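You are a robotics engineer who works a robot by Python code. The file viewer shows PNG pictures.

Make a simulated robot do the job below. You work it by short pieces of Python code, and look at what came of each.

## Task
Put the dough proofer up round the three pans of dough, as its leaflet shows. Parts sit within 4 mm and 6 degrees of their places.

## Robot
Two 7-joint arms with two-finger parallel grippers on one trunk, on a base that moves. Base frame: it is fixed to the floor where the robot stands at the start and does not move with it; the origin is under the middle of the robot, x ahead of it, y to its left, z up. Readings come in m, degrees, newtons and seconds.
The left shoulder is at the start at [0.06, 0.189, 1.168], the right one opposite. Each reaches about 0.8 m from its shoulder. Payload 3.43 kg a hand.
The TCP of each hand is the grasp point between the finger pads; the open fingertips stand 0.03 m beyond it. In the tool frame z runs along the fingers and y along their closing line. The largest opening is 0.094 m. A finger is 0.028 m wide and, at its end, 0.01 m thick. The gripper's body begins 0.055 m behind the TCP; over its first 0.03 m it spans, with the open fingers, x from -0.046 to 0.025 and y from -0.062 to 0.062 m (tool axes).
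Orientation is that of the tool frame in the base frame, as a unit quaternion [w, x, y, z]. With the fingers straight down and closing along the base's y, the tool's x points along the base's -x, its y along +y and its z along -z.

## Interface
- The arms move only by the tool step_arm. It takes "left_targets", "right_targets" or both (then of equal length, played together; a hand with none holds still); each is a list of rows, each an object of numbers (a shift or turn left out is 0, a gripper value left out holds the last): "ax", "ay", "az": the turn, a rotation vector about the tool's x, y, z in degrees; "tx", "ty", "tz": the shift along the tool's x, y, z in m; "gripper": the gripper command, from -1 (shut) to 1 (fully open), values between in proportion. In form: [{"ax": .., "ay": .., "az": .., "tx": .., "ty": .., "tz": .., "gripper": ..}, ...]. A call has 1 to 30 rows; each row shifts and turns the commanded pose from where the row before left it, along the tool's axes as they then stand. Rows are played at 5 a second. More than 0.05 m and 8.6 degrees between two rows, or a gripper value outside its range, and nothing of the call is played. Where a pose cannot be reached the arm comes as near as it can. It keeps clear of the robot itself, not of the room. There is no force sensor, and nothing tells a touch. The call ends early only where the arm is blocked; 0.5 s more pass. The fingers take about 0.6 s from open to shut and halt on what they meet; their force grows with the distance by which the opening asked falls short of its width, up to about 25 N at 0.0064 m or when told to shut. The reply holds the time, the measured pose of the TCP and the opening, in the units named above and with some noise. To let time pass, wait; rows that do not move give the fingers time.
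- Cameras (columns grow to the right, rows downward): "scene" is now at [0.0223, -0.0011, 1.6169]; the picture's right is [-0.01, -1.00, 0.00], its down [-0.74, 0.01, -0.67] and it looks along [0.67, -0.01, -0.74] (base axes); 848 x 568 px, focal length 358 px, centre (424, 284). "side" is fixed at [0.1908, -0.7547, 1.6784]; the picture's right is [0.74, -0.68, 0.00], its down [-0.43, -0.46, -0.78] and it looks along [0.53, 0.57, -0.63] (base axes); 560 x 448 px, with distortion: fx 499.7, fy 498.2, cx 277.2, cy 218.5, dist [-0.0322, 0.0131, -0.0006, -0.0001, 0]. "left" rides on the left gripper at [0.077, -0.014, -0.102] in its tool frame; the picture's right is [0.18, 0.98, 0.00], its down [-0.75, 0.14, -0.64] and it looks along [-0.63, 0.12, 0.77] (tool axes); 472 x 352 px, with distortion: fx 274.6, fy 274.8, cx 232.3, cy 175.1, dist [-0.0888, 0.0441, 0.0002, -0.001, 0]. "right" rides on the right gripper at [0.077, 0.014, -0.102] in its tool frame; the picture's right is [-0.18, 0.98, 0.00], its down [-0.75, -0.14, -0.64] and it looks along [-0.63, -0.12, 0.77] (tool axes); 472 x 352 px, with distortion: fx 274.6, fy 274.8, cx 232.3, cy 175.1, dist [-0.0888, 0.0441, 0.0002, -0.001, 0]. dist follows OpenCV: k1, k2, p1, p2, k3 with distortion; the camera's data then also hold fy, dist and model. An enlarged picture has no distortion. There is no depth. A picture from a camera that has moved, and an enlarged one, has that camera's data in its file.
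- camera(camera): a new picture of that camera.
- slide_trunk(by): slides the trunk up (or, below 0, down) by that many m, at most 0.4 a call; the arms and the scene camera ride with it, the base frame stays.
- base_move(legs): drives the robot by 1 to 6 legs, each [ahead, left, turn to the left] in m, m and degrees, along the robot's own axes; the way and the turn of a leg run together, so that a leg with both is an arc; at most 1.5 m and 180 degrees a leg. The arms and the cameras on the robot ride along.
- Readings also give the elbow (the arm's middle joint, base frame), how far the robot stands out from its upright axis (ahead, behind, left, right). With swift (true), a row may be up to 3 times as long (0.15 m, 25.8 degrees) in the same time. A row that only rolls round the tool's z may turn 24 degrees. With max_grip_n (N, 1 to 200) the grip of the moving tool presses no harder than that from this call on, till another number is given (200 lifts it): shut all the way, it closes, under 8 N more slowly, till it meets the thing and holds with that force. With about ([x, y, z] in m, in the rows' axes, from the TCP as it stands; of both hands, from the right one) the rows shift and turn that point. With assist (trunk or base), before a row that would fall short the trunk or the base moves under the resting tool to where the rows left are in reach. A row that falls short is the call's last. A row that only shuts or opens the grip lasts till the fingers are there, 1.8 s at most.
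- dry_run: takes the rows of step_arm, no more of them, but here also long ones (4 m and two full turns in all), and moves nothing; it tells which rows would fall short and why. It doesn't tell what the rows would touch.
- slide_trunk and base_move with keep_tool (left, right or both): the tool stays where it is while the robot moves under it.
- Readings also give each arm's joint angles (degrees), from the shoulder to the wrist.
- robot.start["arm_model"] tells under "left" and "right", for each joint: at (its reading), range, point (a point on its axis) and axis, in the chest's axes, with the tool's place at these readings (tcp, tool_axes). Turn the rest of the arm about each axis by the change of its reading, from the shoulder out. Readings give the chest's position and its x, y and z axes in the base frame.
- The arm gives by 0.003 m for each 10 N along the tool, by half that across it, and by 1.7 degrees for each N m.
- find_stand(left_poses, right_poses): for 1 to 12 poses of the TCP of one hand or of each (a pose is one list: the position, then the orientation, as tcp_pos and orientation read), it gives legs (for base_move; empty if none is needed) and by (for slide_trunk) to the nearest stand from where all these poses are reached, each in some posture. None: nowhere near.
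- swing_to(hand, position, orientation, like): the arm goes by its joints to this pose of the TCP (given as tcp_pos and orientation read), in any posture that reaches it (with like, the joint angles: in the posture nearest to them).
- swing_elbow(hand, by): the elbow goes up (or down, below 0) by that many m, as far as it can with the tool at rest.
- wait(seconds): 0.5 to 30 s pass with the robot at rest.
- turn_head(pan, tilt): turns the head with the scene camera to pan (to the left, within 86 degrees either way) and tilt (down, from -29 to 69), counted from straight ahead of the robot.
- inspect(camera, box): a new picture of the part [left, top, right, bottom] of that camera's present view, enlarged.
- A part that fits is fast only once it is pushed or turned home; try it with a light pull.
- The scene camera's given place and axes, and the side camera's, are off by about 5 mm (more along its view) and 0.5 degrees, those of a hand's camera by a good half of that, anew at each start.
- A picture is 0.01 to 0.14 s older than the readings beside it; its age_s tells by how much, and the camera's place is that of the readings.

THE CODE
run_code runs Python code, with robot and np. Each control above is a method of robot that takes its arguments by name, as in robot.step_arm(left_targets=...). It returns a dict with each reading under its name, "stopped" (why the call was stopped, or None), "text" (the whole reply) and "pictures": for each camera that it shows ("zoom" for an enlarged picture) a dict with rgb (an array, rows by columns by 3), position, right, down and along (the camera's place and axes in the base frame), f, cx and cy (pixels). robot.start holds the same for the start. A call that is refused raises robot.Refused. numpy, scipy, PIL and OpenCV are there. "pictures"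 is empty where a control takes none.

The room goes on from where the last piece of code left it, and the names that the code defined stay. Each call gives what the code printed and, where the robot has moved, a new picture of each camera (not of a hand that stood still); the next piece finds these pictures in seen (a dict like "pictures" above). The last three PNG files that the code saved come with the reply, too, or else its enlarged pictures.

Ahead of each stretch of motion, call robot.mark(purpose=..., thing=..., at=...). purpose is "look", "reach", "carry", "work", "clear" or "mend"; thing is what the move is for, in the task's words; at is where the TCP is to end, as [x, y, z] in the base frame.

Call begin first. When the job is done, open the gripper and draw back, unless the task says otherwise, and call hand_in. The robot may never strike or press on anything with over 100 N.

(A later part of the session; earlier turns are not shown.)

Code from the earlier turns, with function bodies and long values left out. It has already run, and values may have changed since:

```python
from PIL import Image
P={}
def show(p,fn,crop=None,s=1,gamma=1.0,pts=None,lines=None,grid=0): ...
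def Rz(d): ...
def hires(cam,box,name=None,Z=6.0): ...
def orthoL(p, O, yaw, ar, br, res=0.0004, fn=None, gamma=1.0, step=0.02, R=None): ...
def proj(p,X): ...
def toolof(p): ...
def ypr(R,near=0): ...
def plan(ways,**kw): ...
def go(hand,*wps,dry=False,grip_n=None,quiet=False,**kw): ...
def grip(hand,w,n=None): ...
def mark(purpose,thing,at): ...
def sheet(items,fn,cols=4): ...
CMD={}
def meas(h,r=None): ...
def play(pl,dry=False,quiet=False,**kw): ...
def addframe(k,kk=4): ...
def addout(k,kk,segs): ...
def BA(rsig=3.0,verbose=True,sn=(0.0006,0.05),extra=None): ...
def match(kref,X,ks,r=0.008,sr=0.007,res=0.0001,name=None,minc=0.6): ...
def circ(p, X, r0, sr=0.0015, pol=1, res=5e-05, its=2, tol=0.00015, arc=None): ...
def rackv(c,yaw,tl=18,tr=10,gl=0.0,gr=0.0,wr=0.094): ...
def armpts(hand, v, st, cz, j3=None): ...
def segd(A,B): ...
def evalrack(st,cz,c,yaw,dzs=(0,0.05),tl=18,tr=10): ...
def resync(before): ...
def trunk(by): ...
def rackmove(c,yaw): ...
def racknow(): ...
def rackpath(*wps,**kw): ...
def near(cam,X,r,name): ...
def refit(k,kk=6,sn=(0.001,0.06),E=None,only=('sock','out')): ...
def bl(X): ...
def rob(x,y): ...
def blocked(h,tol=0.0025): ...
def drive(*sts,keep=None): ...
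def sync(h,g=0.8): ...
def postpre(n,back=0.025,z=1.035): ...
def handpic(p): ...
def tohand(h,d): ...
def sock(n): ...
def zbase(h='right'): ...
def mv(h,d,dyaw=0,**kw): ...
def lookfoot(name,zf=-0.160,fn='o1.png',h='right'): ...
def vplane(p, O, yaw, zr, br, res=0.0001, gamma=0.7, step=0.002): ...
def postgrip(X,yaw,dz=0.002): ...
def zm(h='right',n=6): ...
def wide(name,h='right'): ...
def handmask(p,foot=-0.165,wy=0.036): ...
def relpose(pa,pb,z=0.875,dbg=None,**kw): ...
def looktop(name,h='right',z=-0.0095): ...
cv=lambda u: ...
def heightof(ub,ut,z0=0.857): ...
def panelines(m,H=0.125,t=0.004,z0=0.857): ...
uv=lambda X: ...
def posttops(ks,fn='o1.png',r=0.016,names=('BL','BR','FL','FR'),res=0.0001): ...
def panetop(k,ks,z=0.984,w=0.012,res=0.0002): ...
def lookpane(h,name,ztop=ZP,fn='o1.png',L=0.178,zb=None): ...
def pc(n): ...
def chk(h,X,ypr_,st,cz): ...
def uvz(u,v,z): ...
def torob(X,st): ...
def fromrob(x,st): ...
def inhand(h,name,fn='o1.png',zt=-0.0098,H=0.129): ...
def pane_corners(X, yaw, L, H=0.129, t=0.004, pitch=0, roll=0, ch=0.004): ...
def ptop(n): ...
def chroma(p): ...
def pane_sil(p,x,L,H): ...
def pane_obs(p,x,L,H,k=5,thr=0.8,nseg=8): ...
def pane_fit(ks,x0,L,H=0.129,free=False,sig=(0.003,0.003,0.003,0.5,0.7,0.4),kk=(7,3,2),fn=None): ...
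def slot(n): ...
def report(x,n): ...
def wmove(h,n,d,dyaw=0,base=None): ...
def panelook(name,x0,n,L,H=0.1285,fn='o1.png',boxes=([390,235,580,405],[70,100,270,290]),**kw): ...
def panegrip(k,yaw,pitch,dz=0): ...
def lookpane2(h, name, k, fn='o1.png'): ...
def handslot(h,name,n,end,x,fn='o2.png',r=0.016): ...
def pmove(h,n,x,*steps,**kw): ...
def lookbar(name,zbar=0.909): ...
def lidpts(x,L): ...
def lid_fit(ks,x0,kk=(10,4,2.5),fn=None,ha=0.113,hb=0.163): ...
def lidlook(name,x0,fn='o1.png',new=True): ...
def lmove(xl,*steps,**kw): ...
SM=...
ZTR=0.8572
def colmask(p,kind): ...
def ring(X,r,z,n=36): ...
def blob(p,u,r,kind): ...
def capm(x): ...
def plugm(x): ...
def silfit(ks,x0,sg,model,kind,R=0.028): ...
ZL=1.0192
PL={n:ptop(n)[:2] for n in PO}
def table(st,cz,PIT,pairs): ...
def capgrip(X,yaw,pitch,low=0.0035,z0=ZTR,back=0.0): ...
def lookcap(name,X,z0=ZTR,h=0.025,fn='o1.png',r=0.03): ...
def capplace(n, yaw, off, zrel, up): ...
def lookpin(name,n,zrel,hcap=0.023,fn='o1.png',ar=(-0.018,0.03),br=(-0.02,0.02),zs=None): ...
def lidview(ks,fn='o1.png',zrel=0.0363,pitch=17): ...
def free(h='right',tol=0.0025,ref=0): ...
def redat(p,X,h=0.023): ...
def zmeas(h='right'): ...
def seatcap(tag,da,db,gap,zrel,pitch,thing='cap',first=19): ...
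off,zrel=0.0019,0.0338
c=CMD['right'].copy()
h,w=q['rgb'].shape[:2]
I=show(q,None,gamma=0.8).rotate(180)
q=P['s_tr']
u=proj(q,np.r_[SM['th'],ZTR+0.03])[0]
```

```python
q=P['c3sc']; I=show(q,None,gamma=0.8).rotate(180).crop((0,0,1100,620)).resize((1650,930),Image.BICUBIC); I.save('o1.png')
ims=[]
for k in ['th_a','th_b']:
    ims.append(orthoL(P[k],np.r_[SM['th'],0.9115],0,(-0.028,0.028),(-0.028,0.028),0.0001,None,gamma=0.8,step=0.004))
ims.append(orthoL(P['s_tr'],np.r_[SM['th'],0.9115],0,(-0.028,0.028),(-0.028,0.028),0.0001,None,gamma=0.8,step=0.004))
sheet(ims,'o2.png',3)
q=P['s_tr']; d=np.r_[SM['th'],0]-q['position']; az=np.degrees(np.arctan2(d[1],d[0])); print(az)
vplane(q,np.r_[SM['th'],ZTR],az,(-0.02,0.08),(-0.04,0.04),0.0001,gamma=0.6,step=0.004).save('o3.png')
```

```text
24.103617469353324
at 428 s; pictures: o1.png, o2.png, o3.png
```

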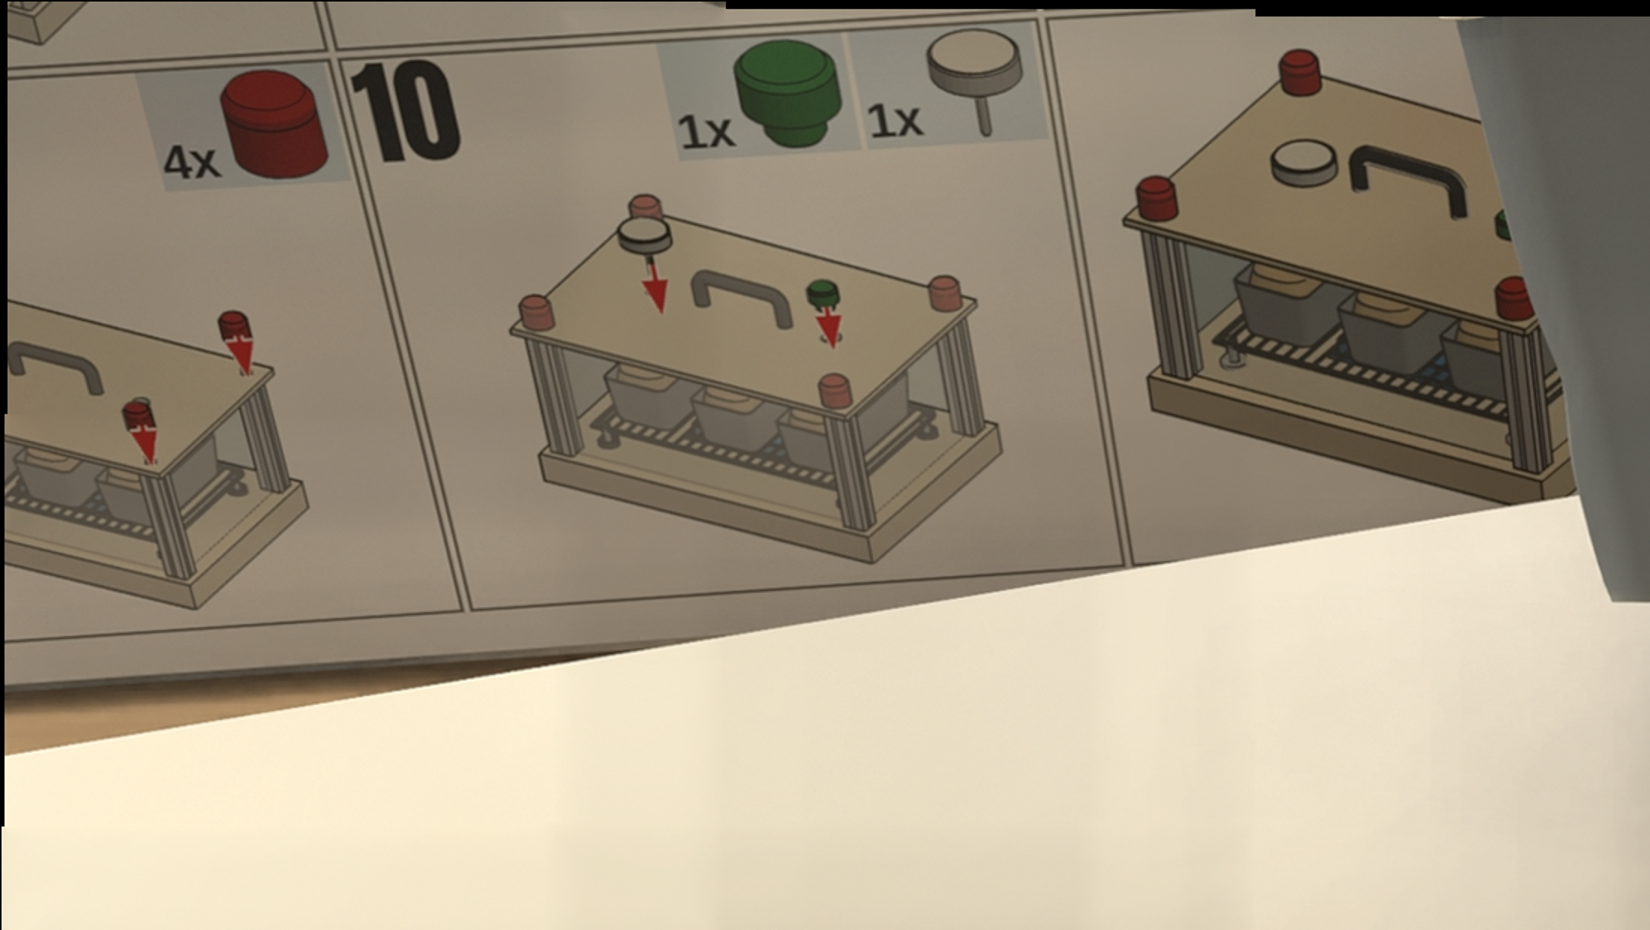

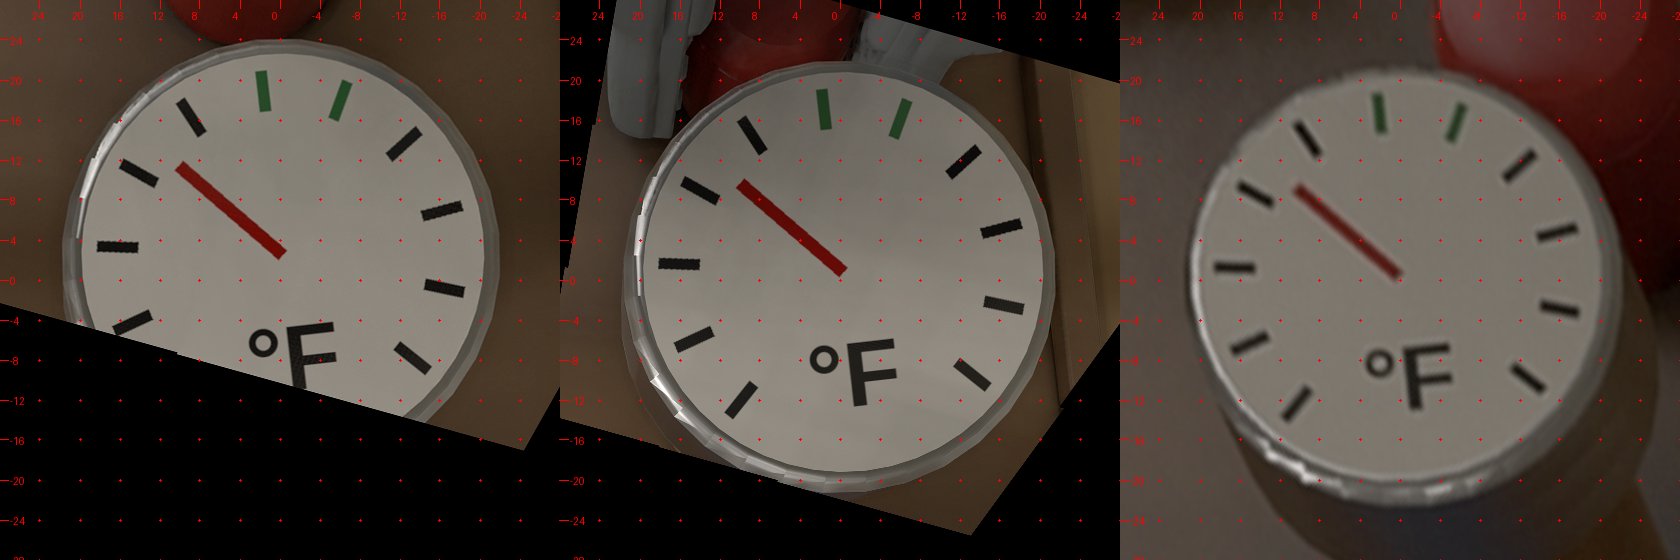

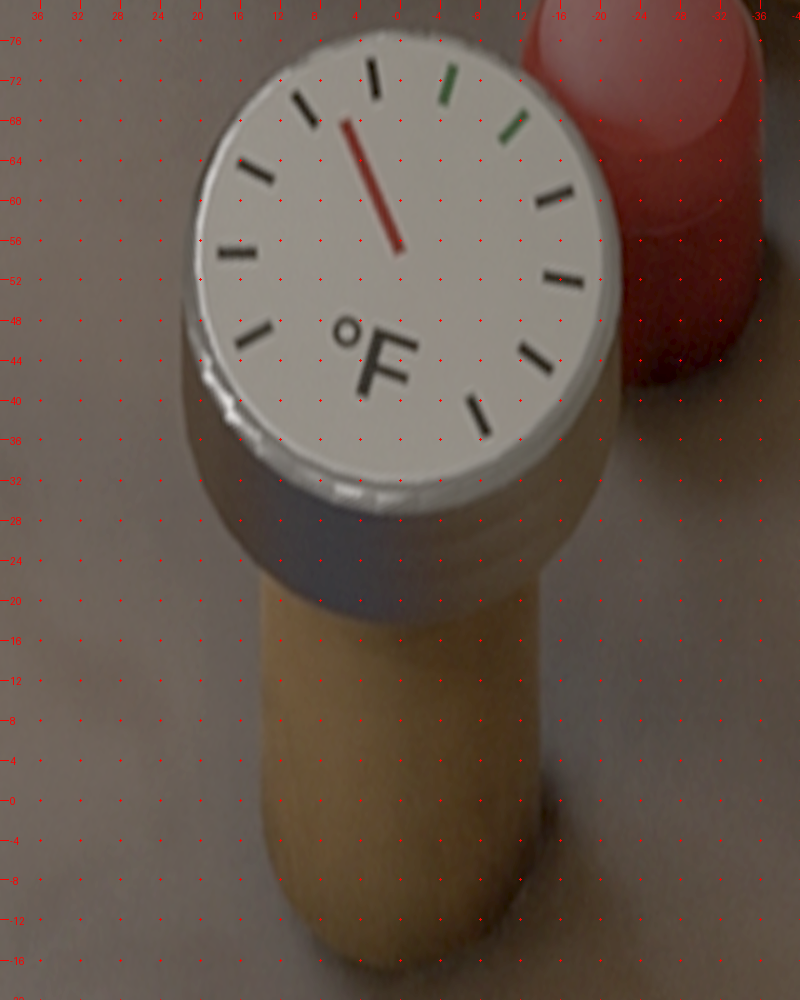

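```python
print([j['range'] for j in robot.start['arm_model']['right']['joints']] if 'joints' in robot.start['arm_model']['right'] else robot.start['arm_model']['right'].keys())
ROBn=(0.2088,-0.2158,74.1)
for y in (-58,82):
    print('th',y,chk('right',np.r_[SM['th'],0.932],(y,0),ROBn,1.276),chk('right',np.r_[SM['th'],1.0],(y,0),ROBn,1.276))
    print('hT',y+6,chk('right',np.r_[PL['hT'],1.052],(y+6,0),ROBn,1.276),chk('right',np.r_[PL['hT'],1.155],(y+6,0),ROBn,1.276))
for pt in (0,3,6,9):
  for y in (-30,-10):
    print('plug',y,pt,chk('right',np.r_[SM['plug'],0.903],(y,pt),ROBn,1.276),chk('right',np.r_[SM['plug'],0.96],(y,pt),ROBn,1.276))
  for y in (-45,-30):
    print('  hP',y,pt,chk('right',np.r_[PL['hP'],1.052],(y,pt),ROBn,1.276),chk('right',np.r_[PL['hP'],1.11],(y,pt),ROBn,1.276))
```

```text
dict_keys(['at', 'range', 'point', 'axis', 'slides', 'tcp', 'tool_axes'])
th -58  0.0 [106, 65, 16, 63, 0, 36, 26]  0.0 [106, 55, 16, 68, 0, 41, 26]
hT -52  0.0 [11, 43, 18, 79, 0, 40, 115]  0.0 [11, 38, 4, 86, 0, 53, 115]
th 82  0.0 [106, 65, 16, 63, 0, 36, -114]  0.0 [106, 55, 16, 68, 0, 41, -114]
hT 88  0.0 [11, 43, 18, 79, 0, 40, -25]  0.0 [11, 34, 11, 81, 0, 53, -25]
plug -30 0  0.7 [83, 98, -12, 40, 0, 55, 21]  0.0 [83, 82, -3, 45, 0, 55, 21]
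plug -10 0  0.7 [83, 98, -12, 40, 0, 55, 1]  0.0 [83, 82, -3, 45, 0, 55, 1]
  hP -45 0  0.0 [30, 24, 28, 103, 0, 24, 90]  0.0 [30, 18, 24, 106, 0, 33, 90]
  hP -30 0  0.0 [30, 24, 28, 103, 0, 24, 75]  0.0 [30, 18, 24, 106, 0, 33, 75]
plug -30 3  0.0 [83, 88, 2, 38, -2, 49, 23]  0.0 [83, 76, 5, 46, -2, 49, 23]
plug -10 3  0.0 [83, 87, 2, 39, 0, 48, 1]  0.0 [83, 76, 6, 46, 0, 49, 1]
  hP -45 3  0.0 [28, 24, 29, 103, -7, 24, 98]  0.0 [28, 18, 24, 106, -6, 33, 96]
  hP -30 3  0.0 [28, 24, 29, 104, -7, 23, 83]  0.0 [28, 17, 24, 107, -6, 32, 81]
plug -30 6  0.0 [82, 84, 6, 43, -3, 43, 24]  0.0 [82, 73, 8, 50, -3, 44, 24]
plug -10 6  0.0 [83, 83, 6, 43, 0, 42, 1]  0.0 [83, 72, 8, 50, 0, 43, 1]
  hP -45 6  0.0 [26, 24, 30, 102, -14, 25, 106]  0.0 [26, 18, 24, 106, -11, 33, 102]
  hP -30 6  0.0 [26, 22, 31, 103, -15, 23, 92]  0.0 [26, 16, 25, 107, -11, 31, 88]
plug -30 9  0.0 [82, 80, 8, 46, -6, 37, 27]  0.0 [82, 70, 11, 53, -6, 38, 27]
plug -10 9  0.0 [83, 79, 9, 47, 0, 35, 2]  0.0 [83, 69, 11, 54, 0, 37, 2]
  hP -45 9  0.0 [24, 23, 32, 101, -20, 27, 113]  0.0 [24, 17, 25, 105, -16, 34, 108]
  hP -30 9  0.0 [24, 21, 34, 101, -22, 24, 100]  0.0 [24, 16, 26, 106, -17, 31, 94]
at 428 s; pictures: none, as the robot has not moved
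```

```python
print(robot.start['arm_model']['right']['range'])
yaw=-58; c=CMD['right'].copy()
SM['th']=np.array([0.8277,-0.4703]); ZD=0.9115
G=np.r_[SM['th'],ZD+0.0205]; pre=G+[0,0,0.040]
pl=plan({'right':[(c[0],c[1],1.10,13,0,0,0.040),(0.63,-0.10,1.105,0,0,0,0.044),(0.80,-0.43,1.02,yaw,0,0,0.058),(*pre,yaw,0,0,0.058)]},v=0.04,blend=[0.015,0.04,0.04])
r=play(pl,dry=True); print(pl['right'][1][:,[0,1,2,3,6]].round(3))
def lookdial(name,X,z,fn='o1.png',rr=0.028):
    p=near('right',[np.r_[X[:2],z]+Rz(t)[:,0]*0.024 for t in range(0,360,45)],15,name); t,R=toolof(p); yw=ypr(R,CMD['right'][3])[0]; a,b=meas('right'); dz=(a[2]-b[2])/2
    orthoL(p,np.r_[t[:2],z+dz],yw,(-rr,rr),(-rr,rr),rr/450,fn,gamma=0.8,step=0.002)
    print('TCP z over the plane',(t[2]-dz-z)*1000,'expected',Rz(-yw)[:2,:2]@(np.array(X[:2])-t[:2])*1000); return p
if 'every row' in r['text']:
    mark('reach','thermometer',G); play(pl); p=lookdial('tha',SM['th'],ZD)
```

```text
[[-129.0, 129.0], [-18.0, 155.0], [-26.0, 95.0], [2.0, 147.0], [-164.0, 164.0], [-115.0, 55.0], [-172.0, 172.0]]
17 rows; dry: every row is in reach
[[  0.578  -0.045   1.063  13.      0.04 ]
 [  0.578  -0.046   1.09   12.931   0.04 ]
 [  0.601  -0.07    1.102   7.194   0.042]
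 [  0.626  -0.1     1.102   0.572   0.044]
 [  0.647  -0.132   1.097  -5.677   0.045]
 [  0.664  -0.166   1.088 -11.628   0.047]
 [  0.682  -0.2     1.079 -17.577   0.048]
 [  0.699  -0.234   1.071 -23.526   0.05 ]
 [  0.716  -0.268   1.062 -29.475   0.051]
 [  0.734  -0.302   1.053 -35.424   0.053]
 [  0.751  -0.335   1.044 -41.373   0.054]
 [  0.769  -0.369   1.036 -47.322   0.055]
 [  0.786  -0.403   1.027 -53.211   0.057]
 [  0.804  -0.434   1.011 -57.24    0.058]
 [  0.816  -0.453   0.993 -58.      0.058]
 [  0.824  -0.465   0.979 -58.      0.058]
 [  0.828  -0.47    0.972 -58.      0.058]]
17 rows
right cmd [ 0.8277 -0.4703  0.972 ] [-58.   0.   0.] w 0.057 
    cam-cmd [-2.46  0.71  0.4   0.08  0.2  -0.1 ]  rd-cmd [-2.5   0.4   1.3   0.1   0.16 -0.04] 
    q [106.3, 55.2, 23.7, 61.2, -0.2, 39.7, 26.0]
 t 432.0 robot [0.2088, -0.2158, 74.1] chest z 1.2771 stopped None
TCP z over the plane 61.34850931065239 expected [1.9118 1.7082]
at 432 s; pictures: scene, right, side, o1.png
```

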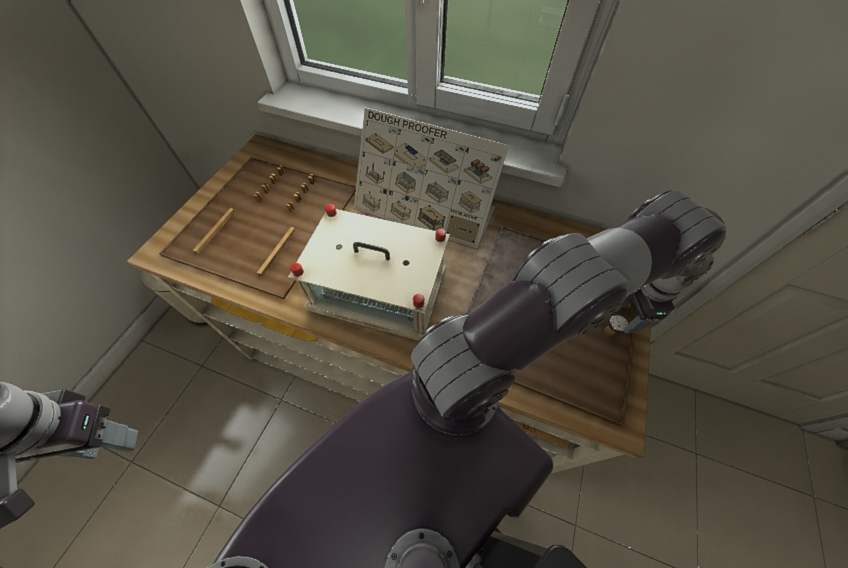

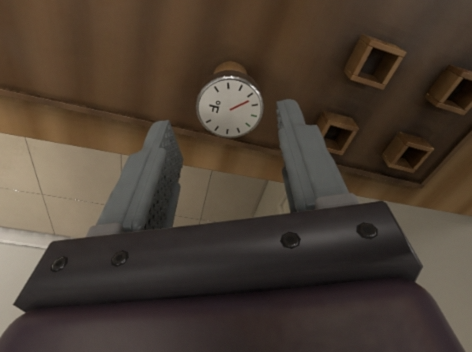

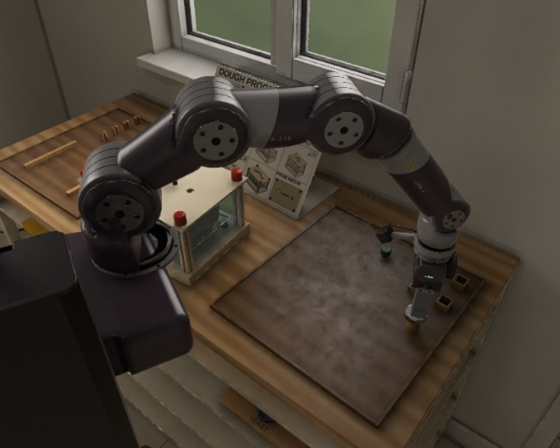

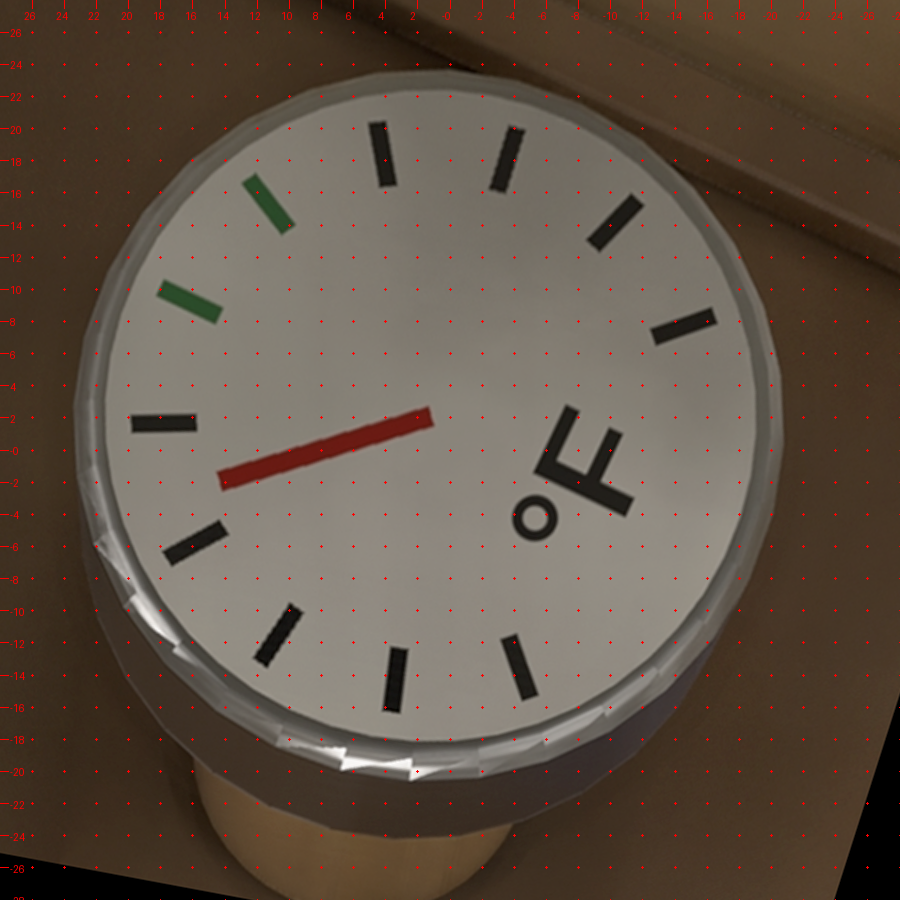

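```python
off0=zmeas()-CMD['right'][2]; ZD=0.9120
go('right',mv('right',(1.8,1.15,-18)),mv('right',(1.8,1.15,-40.3)),v=0.012,blend=0.005)
ok=free(ref=off0)
if ok:
    grip('right',0,n=25); p=lookdial('thb',SM['th'],ZD,rr=0.036)
    q=hires('side',[385,285,445,345],'s_th'); show(q,'o2.png',s=1.6,gamma=0.6)
```

```text
6 rows
right cmd [ 0.8296 -0.4712  0.9317] [-58.   0.   0.] w 0.057 
    cam-cmd [-3.35  1.57  1.9   0.01  0.19 -0.13]  rd-cmd [-1.43  2.12  1.9   0.    0.11 -0.2 ] 
    q [106.3, 61.9, 23.3, 56.8, -0.2, 37.9, 26.1]
 t 433.7 robot [0.2088, -0.2158, 74.1] chest z 1.2771 stopped None
z offset 1.0
right cmd [ 0.8296 -0.4712  0.9317] [-58.   0.   0.] w 0.0425 
    cam-cmd [-3.06  2.13  1.62  0.02  0.05 -0.2 ]  rd-cmd [-1.03  2.62  1.6   0.   -0.04 -0.16] 
    q [106.2, 62.1, 23.1, 56.6, -0.2, 38.2, 26.2]
 t 434.6 robot [0.2088, -0.2158, 74.1] chest z 1.2771 stopped None
TCP z over the plane 21.312152504087134 expected [1.6255 0.3211]
at 435 s; pictures: scene, right, side, o1.png, o2.png
```

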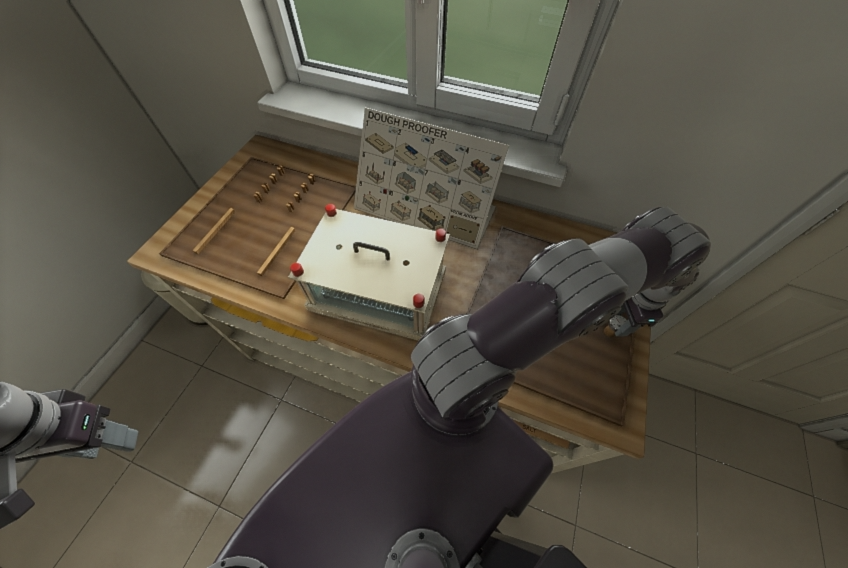

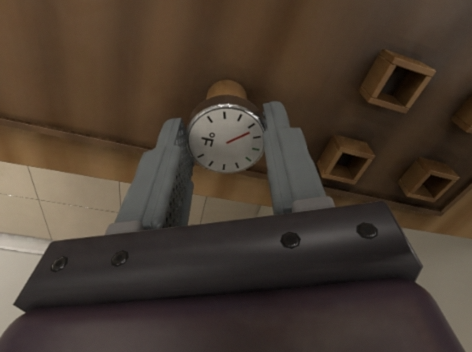

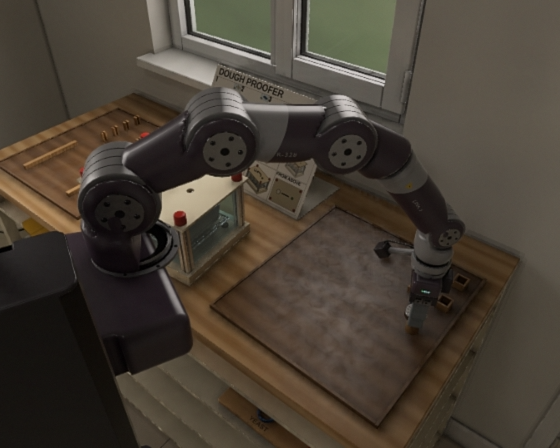

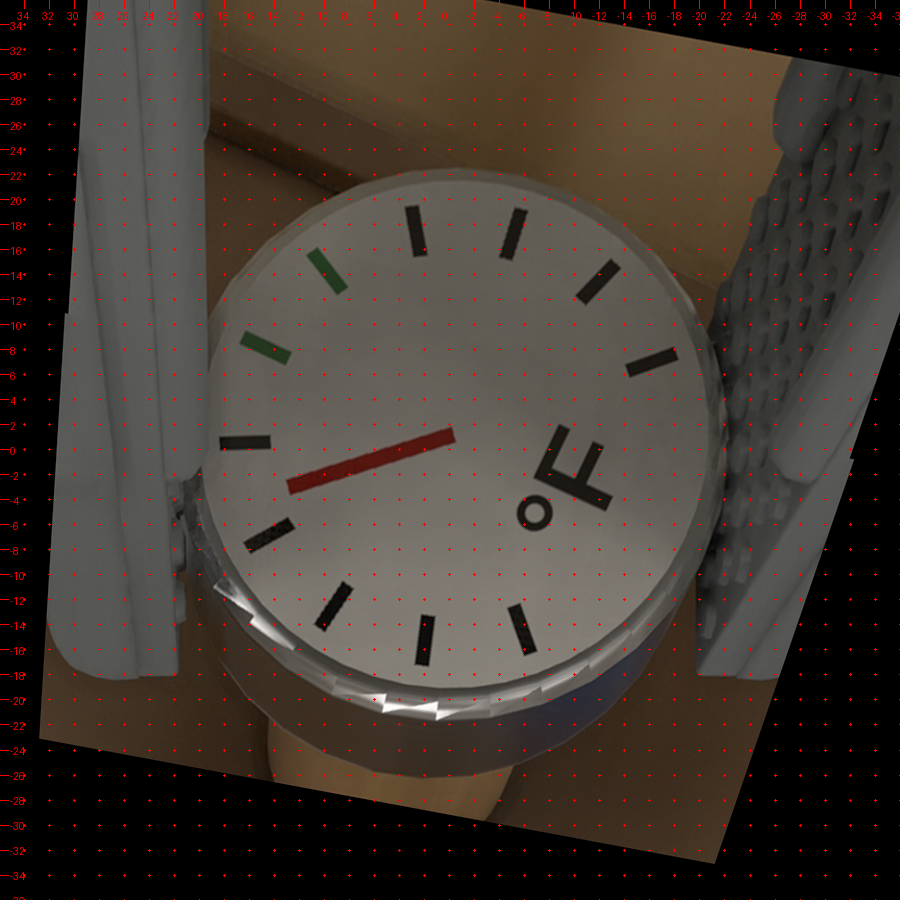

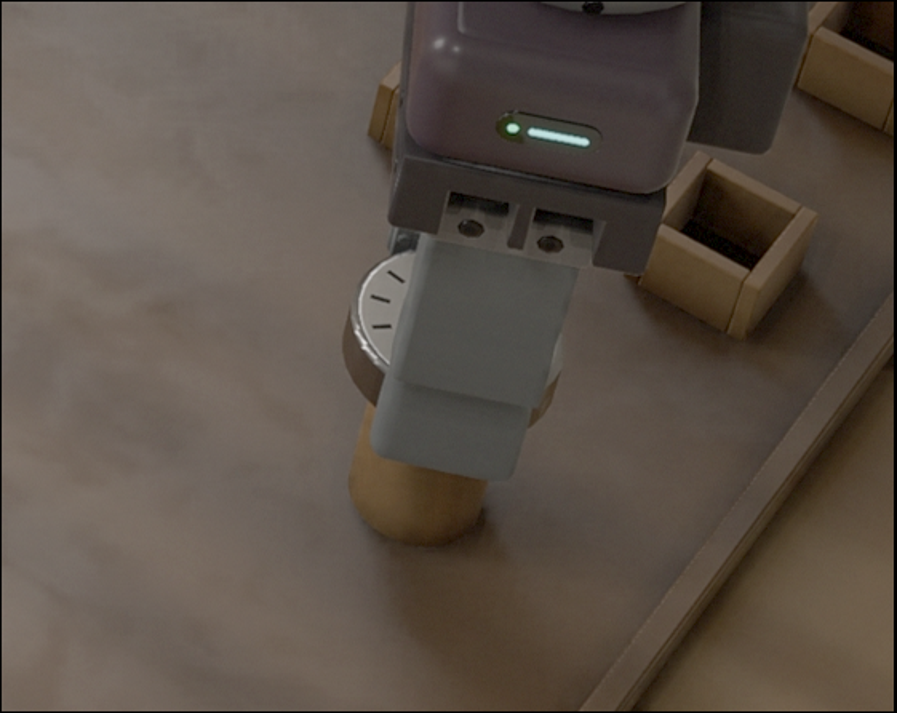

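```python
zrel=0.0333; offT=0.0012
mark('carry','thermometer',np.r_[PL['hT'],ZL+zrel])
go('right',mv('right',(0,0,75)),v=0.016,ease=(2,1))
q=hires('side',[385,265,455,345],'s_th2'); show(q,'o2.png',s=1.6,gamma=0.6)
p=lookdial('thc',SM['th'],zmeas()-0.0213,rr=0.036)
```

```text
7 rows
right cmd [ 0.8296 -0.4712  1.0067] [-58.   0.   0.] w 0.0425 
    cam-cmd [-2.18  2.58  0.74 -0.02  0.01 -0.08]  rd-cmd [-1.53  2.42  0.6   0.   -0.04 -0.16] 
    q [106.2, 51.0, 22.9, 63.1, -0.2, 43.0, 26.1]
 t 436.6 robot [0.2088, -0.2158, 74.1] chest z 1.277 stopped None
TCP z over the plane 21.299999999999986 expected [ 1.5382 -0.6699]
at 437 s; pictures: scene, right, side, o2.png, o1.png
```

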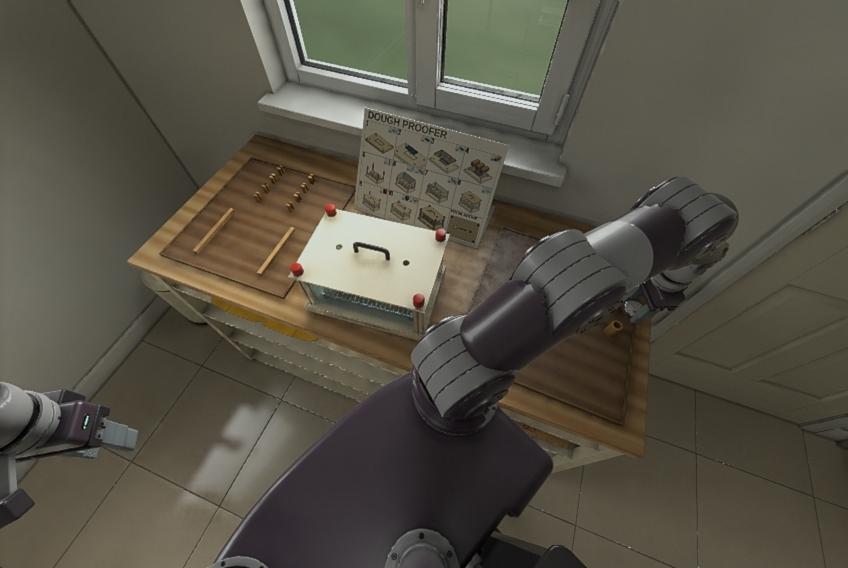

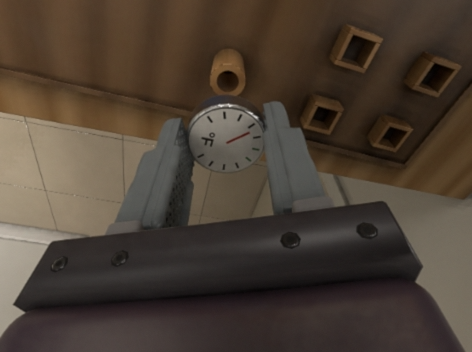

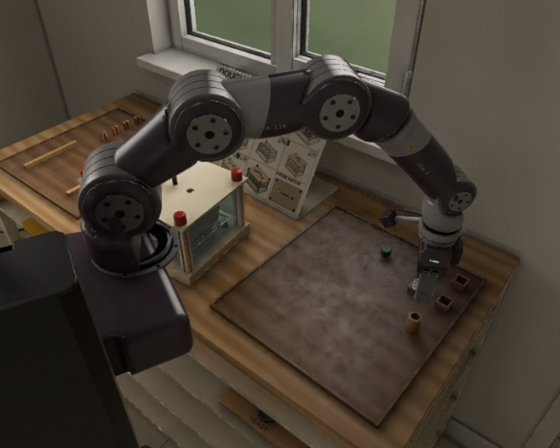

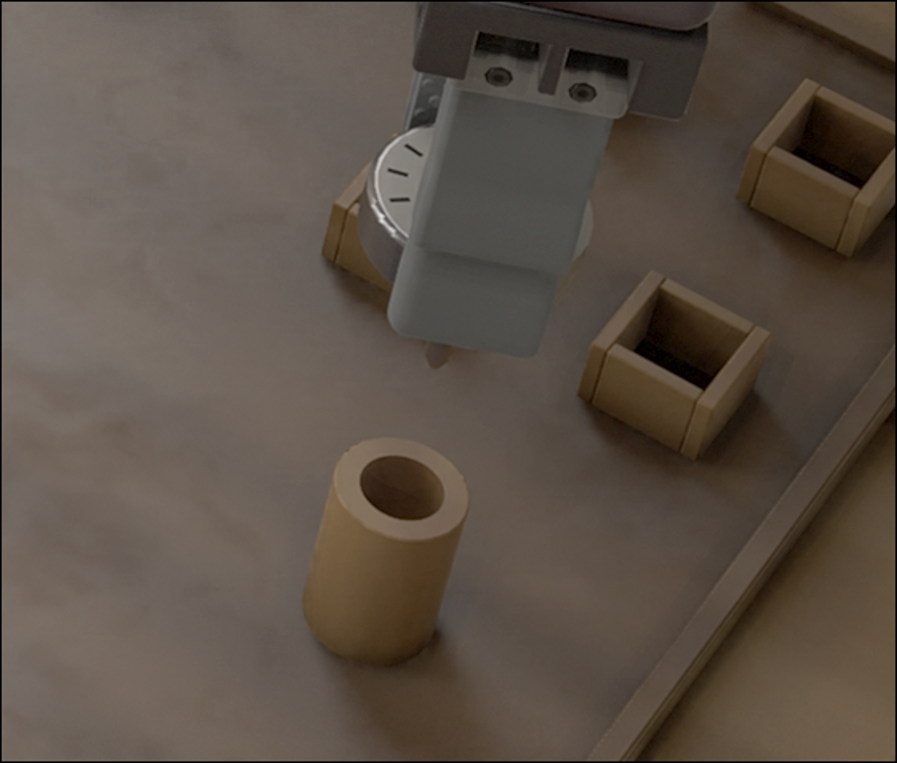

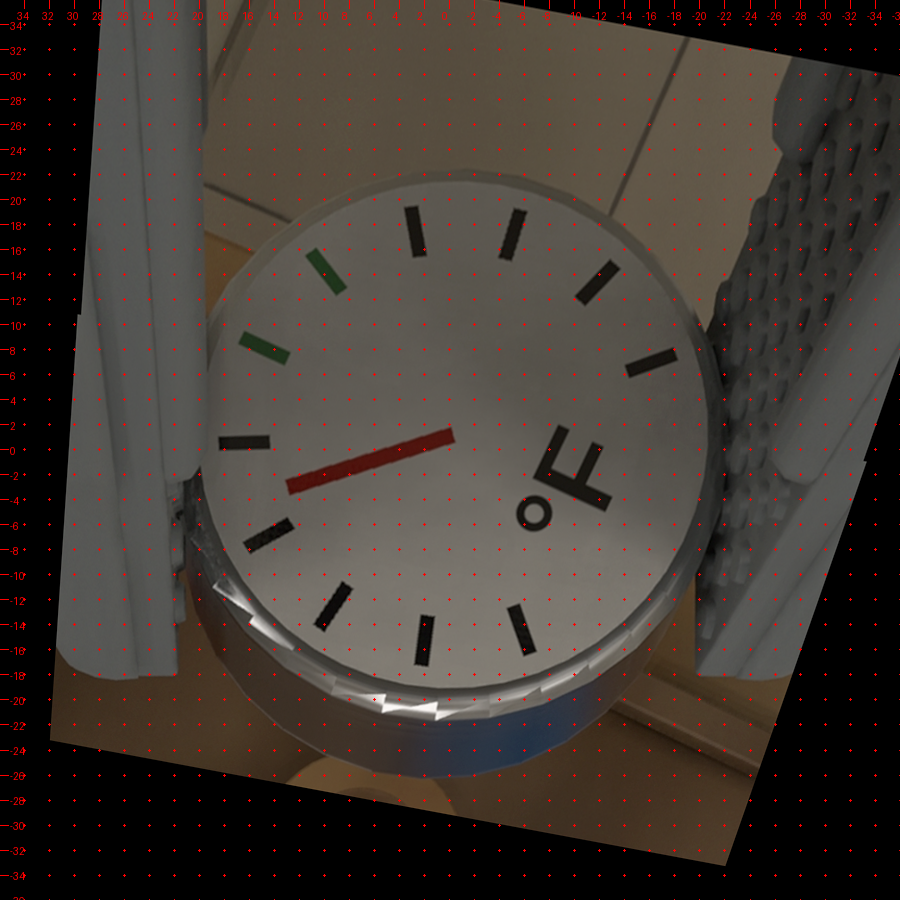

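```python
def lookhole(name,zplane,fn=None,rr=0.018):
    p=hires('right',[190,40,270,125],name); t,R=toolof(p); yw=ypr(R,CMD['right'][3])[0]; a,b=meas('right'); dz=(a[2]-b[2])/2
    I=orthoL(p,np.r_[t[:2],zplane+dz],yw,(-rr,rr),(-rr,rr),rr/330,fn,gamma=0.9,step=0.002)
    print('TCP over the plane %.1f'%((t[2]-dz-zplane)*1000),'tilt',ypr(R,yw)[1:].round(2)); return I,t,yw
I0,_,_=lookhole('hold0',0.900)
yaw=-52; c=CMD['right'].copy()
T=np.r_[PL['hT']-Rz(yaw)[:2,0]*offT,ZL+zrel+0.076]-np.array([-0.0012,0.0022,0.0]); print(T)
pl=plan({'right':[(0.815,-0.42,1.07,-58,0),(0.725,-0.10,1.16,-55,0),(T[0]+0.003,T[1]-0.012,1.16,yaw,0),(*T,yaw,0)]},v=0.04,blend=[0.04,0.06,0.02])
r=play(pl,dry=True); print(pl['right'][1][:,:5].round(3))
if 'every row' in r['text']:
    play(pl); I1,t,yw=lookhole('hT0',ZL); print('expected',(Rz(-yw)[:2,:2]@(PL['hT']-t[:2])*1000).round(2))
    p=lookdial('thd',t,zmeas()-0.0213,rr=0.036,fn='o2.png')
    sheet([I0,I1],'o1.png',2)
```

```text
TCP over the plane 107.4 tilt [ 0.01 -0.08]
[0.6194 0.2018 1.1285]
22 rows; dry: every row is in reach
[[  0.827  -0.463   1.017 -58.      0.   ]
 [  0.823  -0.447   1.037 -58.      0.   ]
 [  0.815  -0.42    1.063 -57.928   0.   ]
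 [  0.805  -0.386   1.08  -57.679   0.   ]
 [  0.795  -0.35    1.09  -57.34    0.   ]
 [  0.785  -0.313   1.1   -57.      0.   ]
 [  0.775  -0.277   1.11  -56.66    0.   ]
 [  0.765  -0.241   1.12  -56.32    0.   ]
 [  0.754  -0.205   1.131 -55.98    0.   ]
 [  0.744  -0.168   1.141 -55.64    0.   ]
 [  0.734  -0.132   1.15  -55.296   0.   ]
 [  0.722  -0.095   1.157 -54.938   0.   ]
 [  0.71   -0.058   1.16  -54.566   0.   ]
 [  0.697  -0.021   1.16  -54.186   0.   ]
 [  0.684   0.015   1.16  -53.805   0.   ]
 [  0.671   0.052   1.16  -53.424   0.   ]
 [  0.658   0.089   1.16  -53.044   0.   ]
 [  0.645   0.126   1.16  -52.663   0.   ]
 [  0.632   0.163   1.16  -52.282   0.   ]
 [  0.623   0.189   1.154 -52.03    0.   ]
 [  0.62    0.198   1.138 -52.      0.   ]
 [  0.619   0.202   1.129 -52.      0.   ]]
22 rows
right cmd [0.6194 0.2018 1.1285] [-52.   0.   0.] w 0.0425 
    cam-cmd [-2.59  3.74 -3.91 -0.04  0.14 -0.37]  rd-cmd [-3.25  2.61 -2.6   0.05  0.15 -0.57] 
    q [11.5, 31.2, 22.4, 76.1, 0.1, 50.6, 114.7]
 t 442.1 robot [0.2088, -0.2158, 74.1] chest z 1.2768 stopped None
TCP over the plane 106.0 tilt [ 0.14 -0.37]
expected [3.27 0.15]
TCP z over the plane 21.300000000000097 expected [0. 0.]
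at 442 s; pictures: scene, right, side, o2.png, o1.png
```

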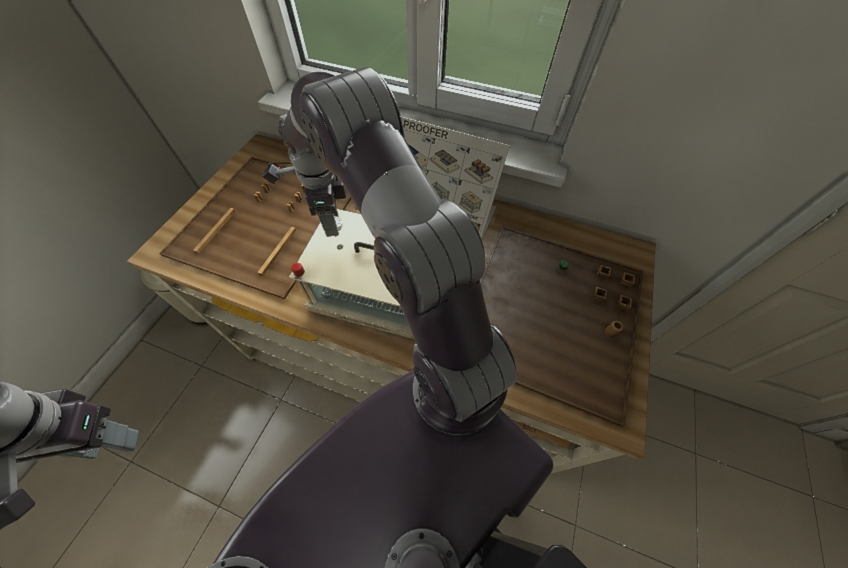

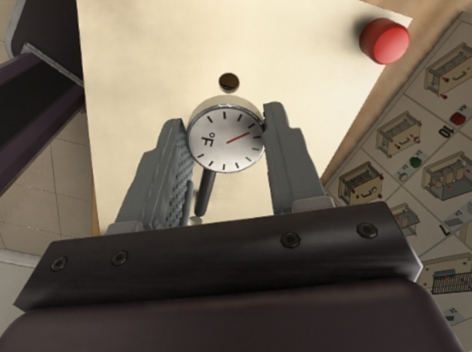

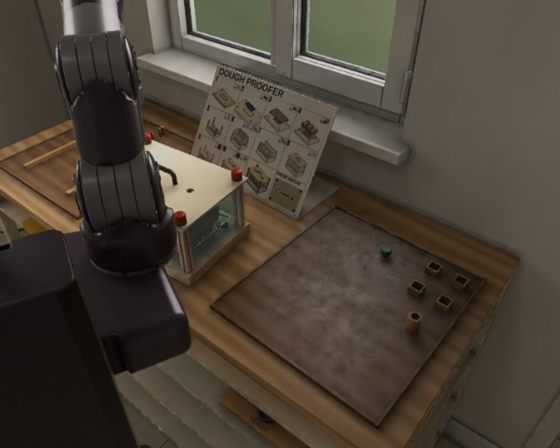

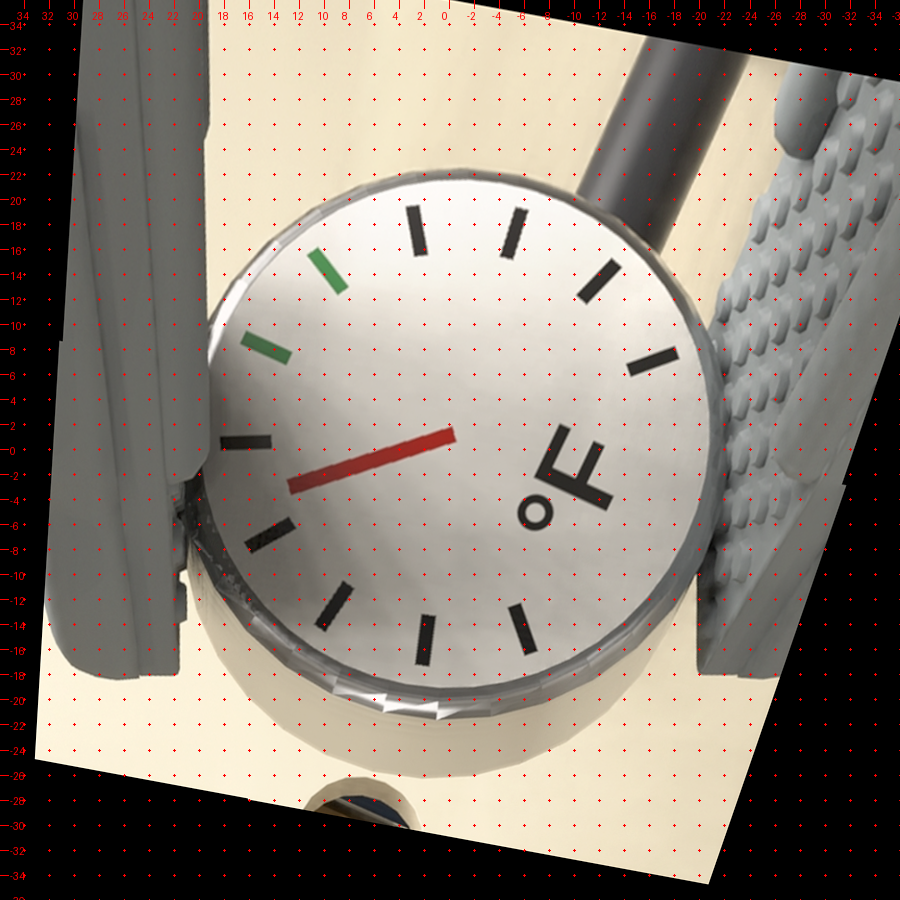

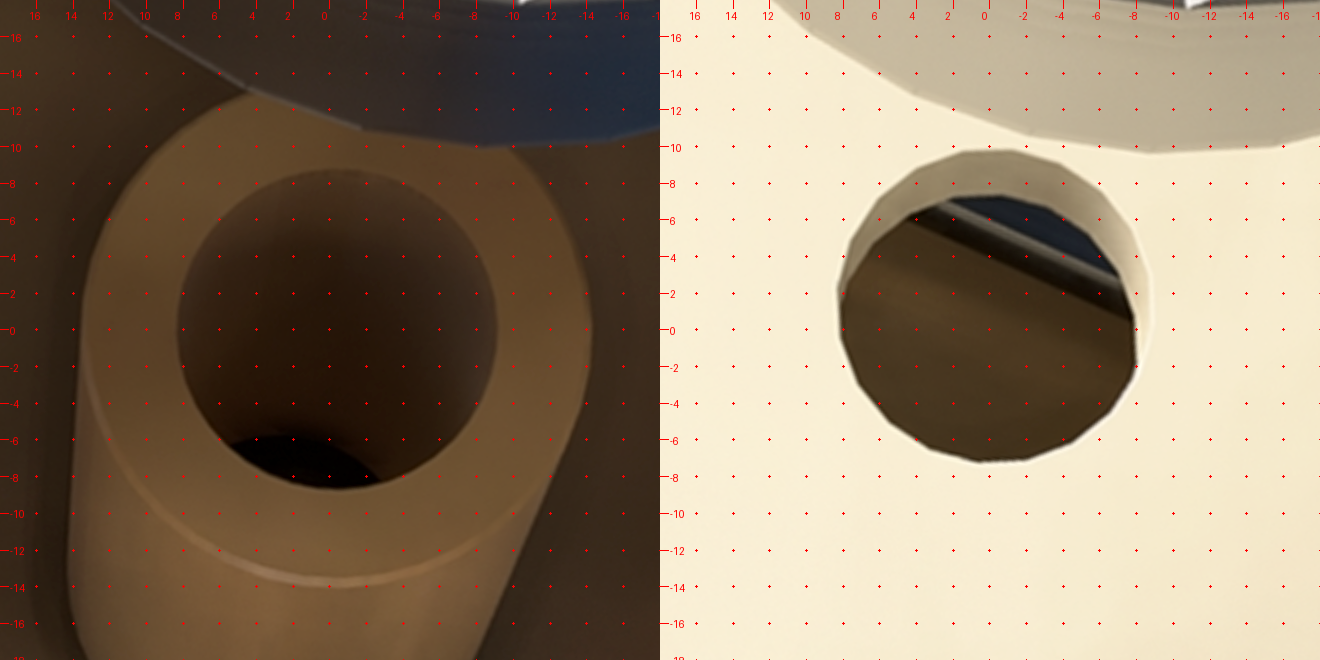

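```python
pA=hires('right',[60,0,430,150],'hTA'); zA=zmeas(); print(meas('right'))
gap=(zA-zrel-ZL)*1000; print('gap',gap)
go('right',mv('right',(0.3,0,-(gap-12)+1.0)),v=0.012,ease=(2,2))
pB=hires('right',[40,0,472,170],'hTB'); zB=zmeas(); print('gap',(zB-zrel-ZL)*1000)
ims=[]
for p in (pA,pB):
    t,R=toolof(p); print(t,ypr(R,-52))
    ims.append(orthoL(p,np.r_[PL['hT'],ZL],13.3,(-0.11,0.13),(-0.03,0.13),0.00025,None,gamma=1.0,step=0.01))
sheet(ims,'o1.png',2)
```

```text
(array([  0.6169,   0.2055,   1.1246, -52.0415,   0.1421,  -0.3655]), array([  0.6162,   0.2044,   1.1259, -51.9507,   0.1479,  -0.5653]))
gap 72.74260456044424
7 rows
right cmd [0.6196 0.2016 1.0688] [-52.   0.   0.] w 0.0425 
    cam-cmd [-2.61  2.57 -3.2  -0.04  0.31 -0.16]  rd-cmd [-1.03  1.74 -2.26 -0.05  0.36 -0.21] 
    q [11.5, 36.3, 25.7, 75.4, -0.3, 42.8, 115.0]
 t 443.8 robot [0.2088, -0.2158, 74.1] chest z 1.2768 stopped None
gap 13.528882994545022
[0.6169 0.2055 1.1246] [-52.0415   0.1421  -0.3655]
[0.617  0.2041 1.0656] [-52.0383   0.3085  -0.1643]
at 444 s; pictures: scene, right, side, o1.png
```

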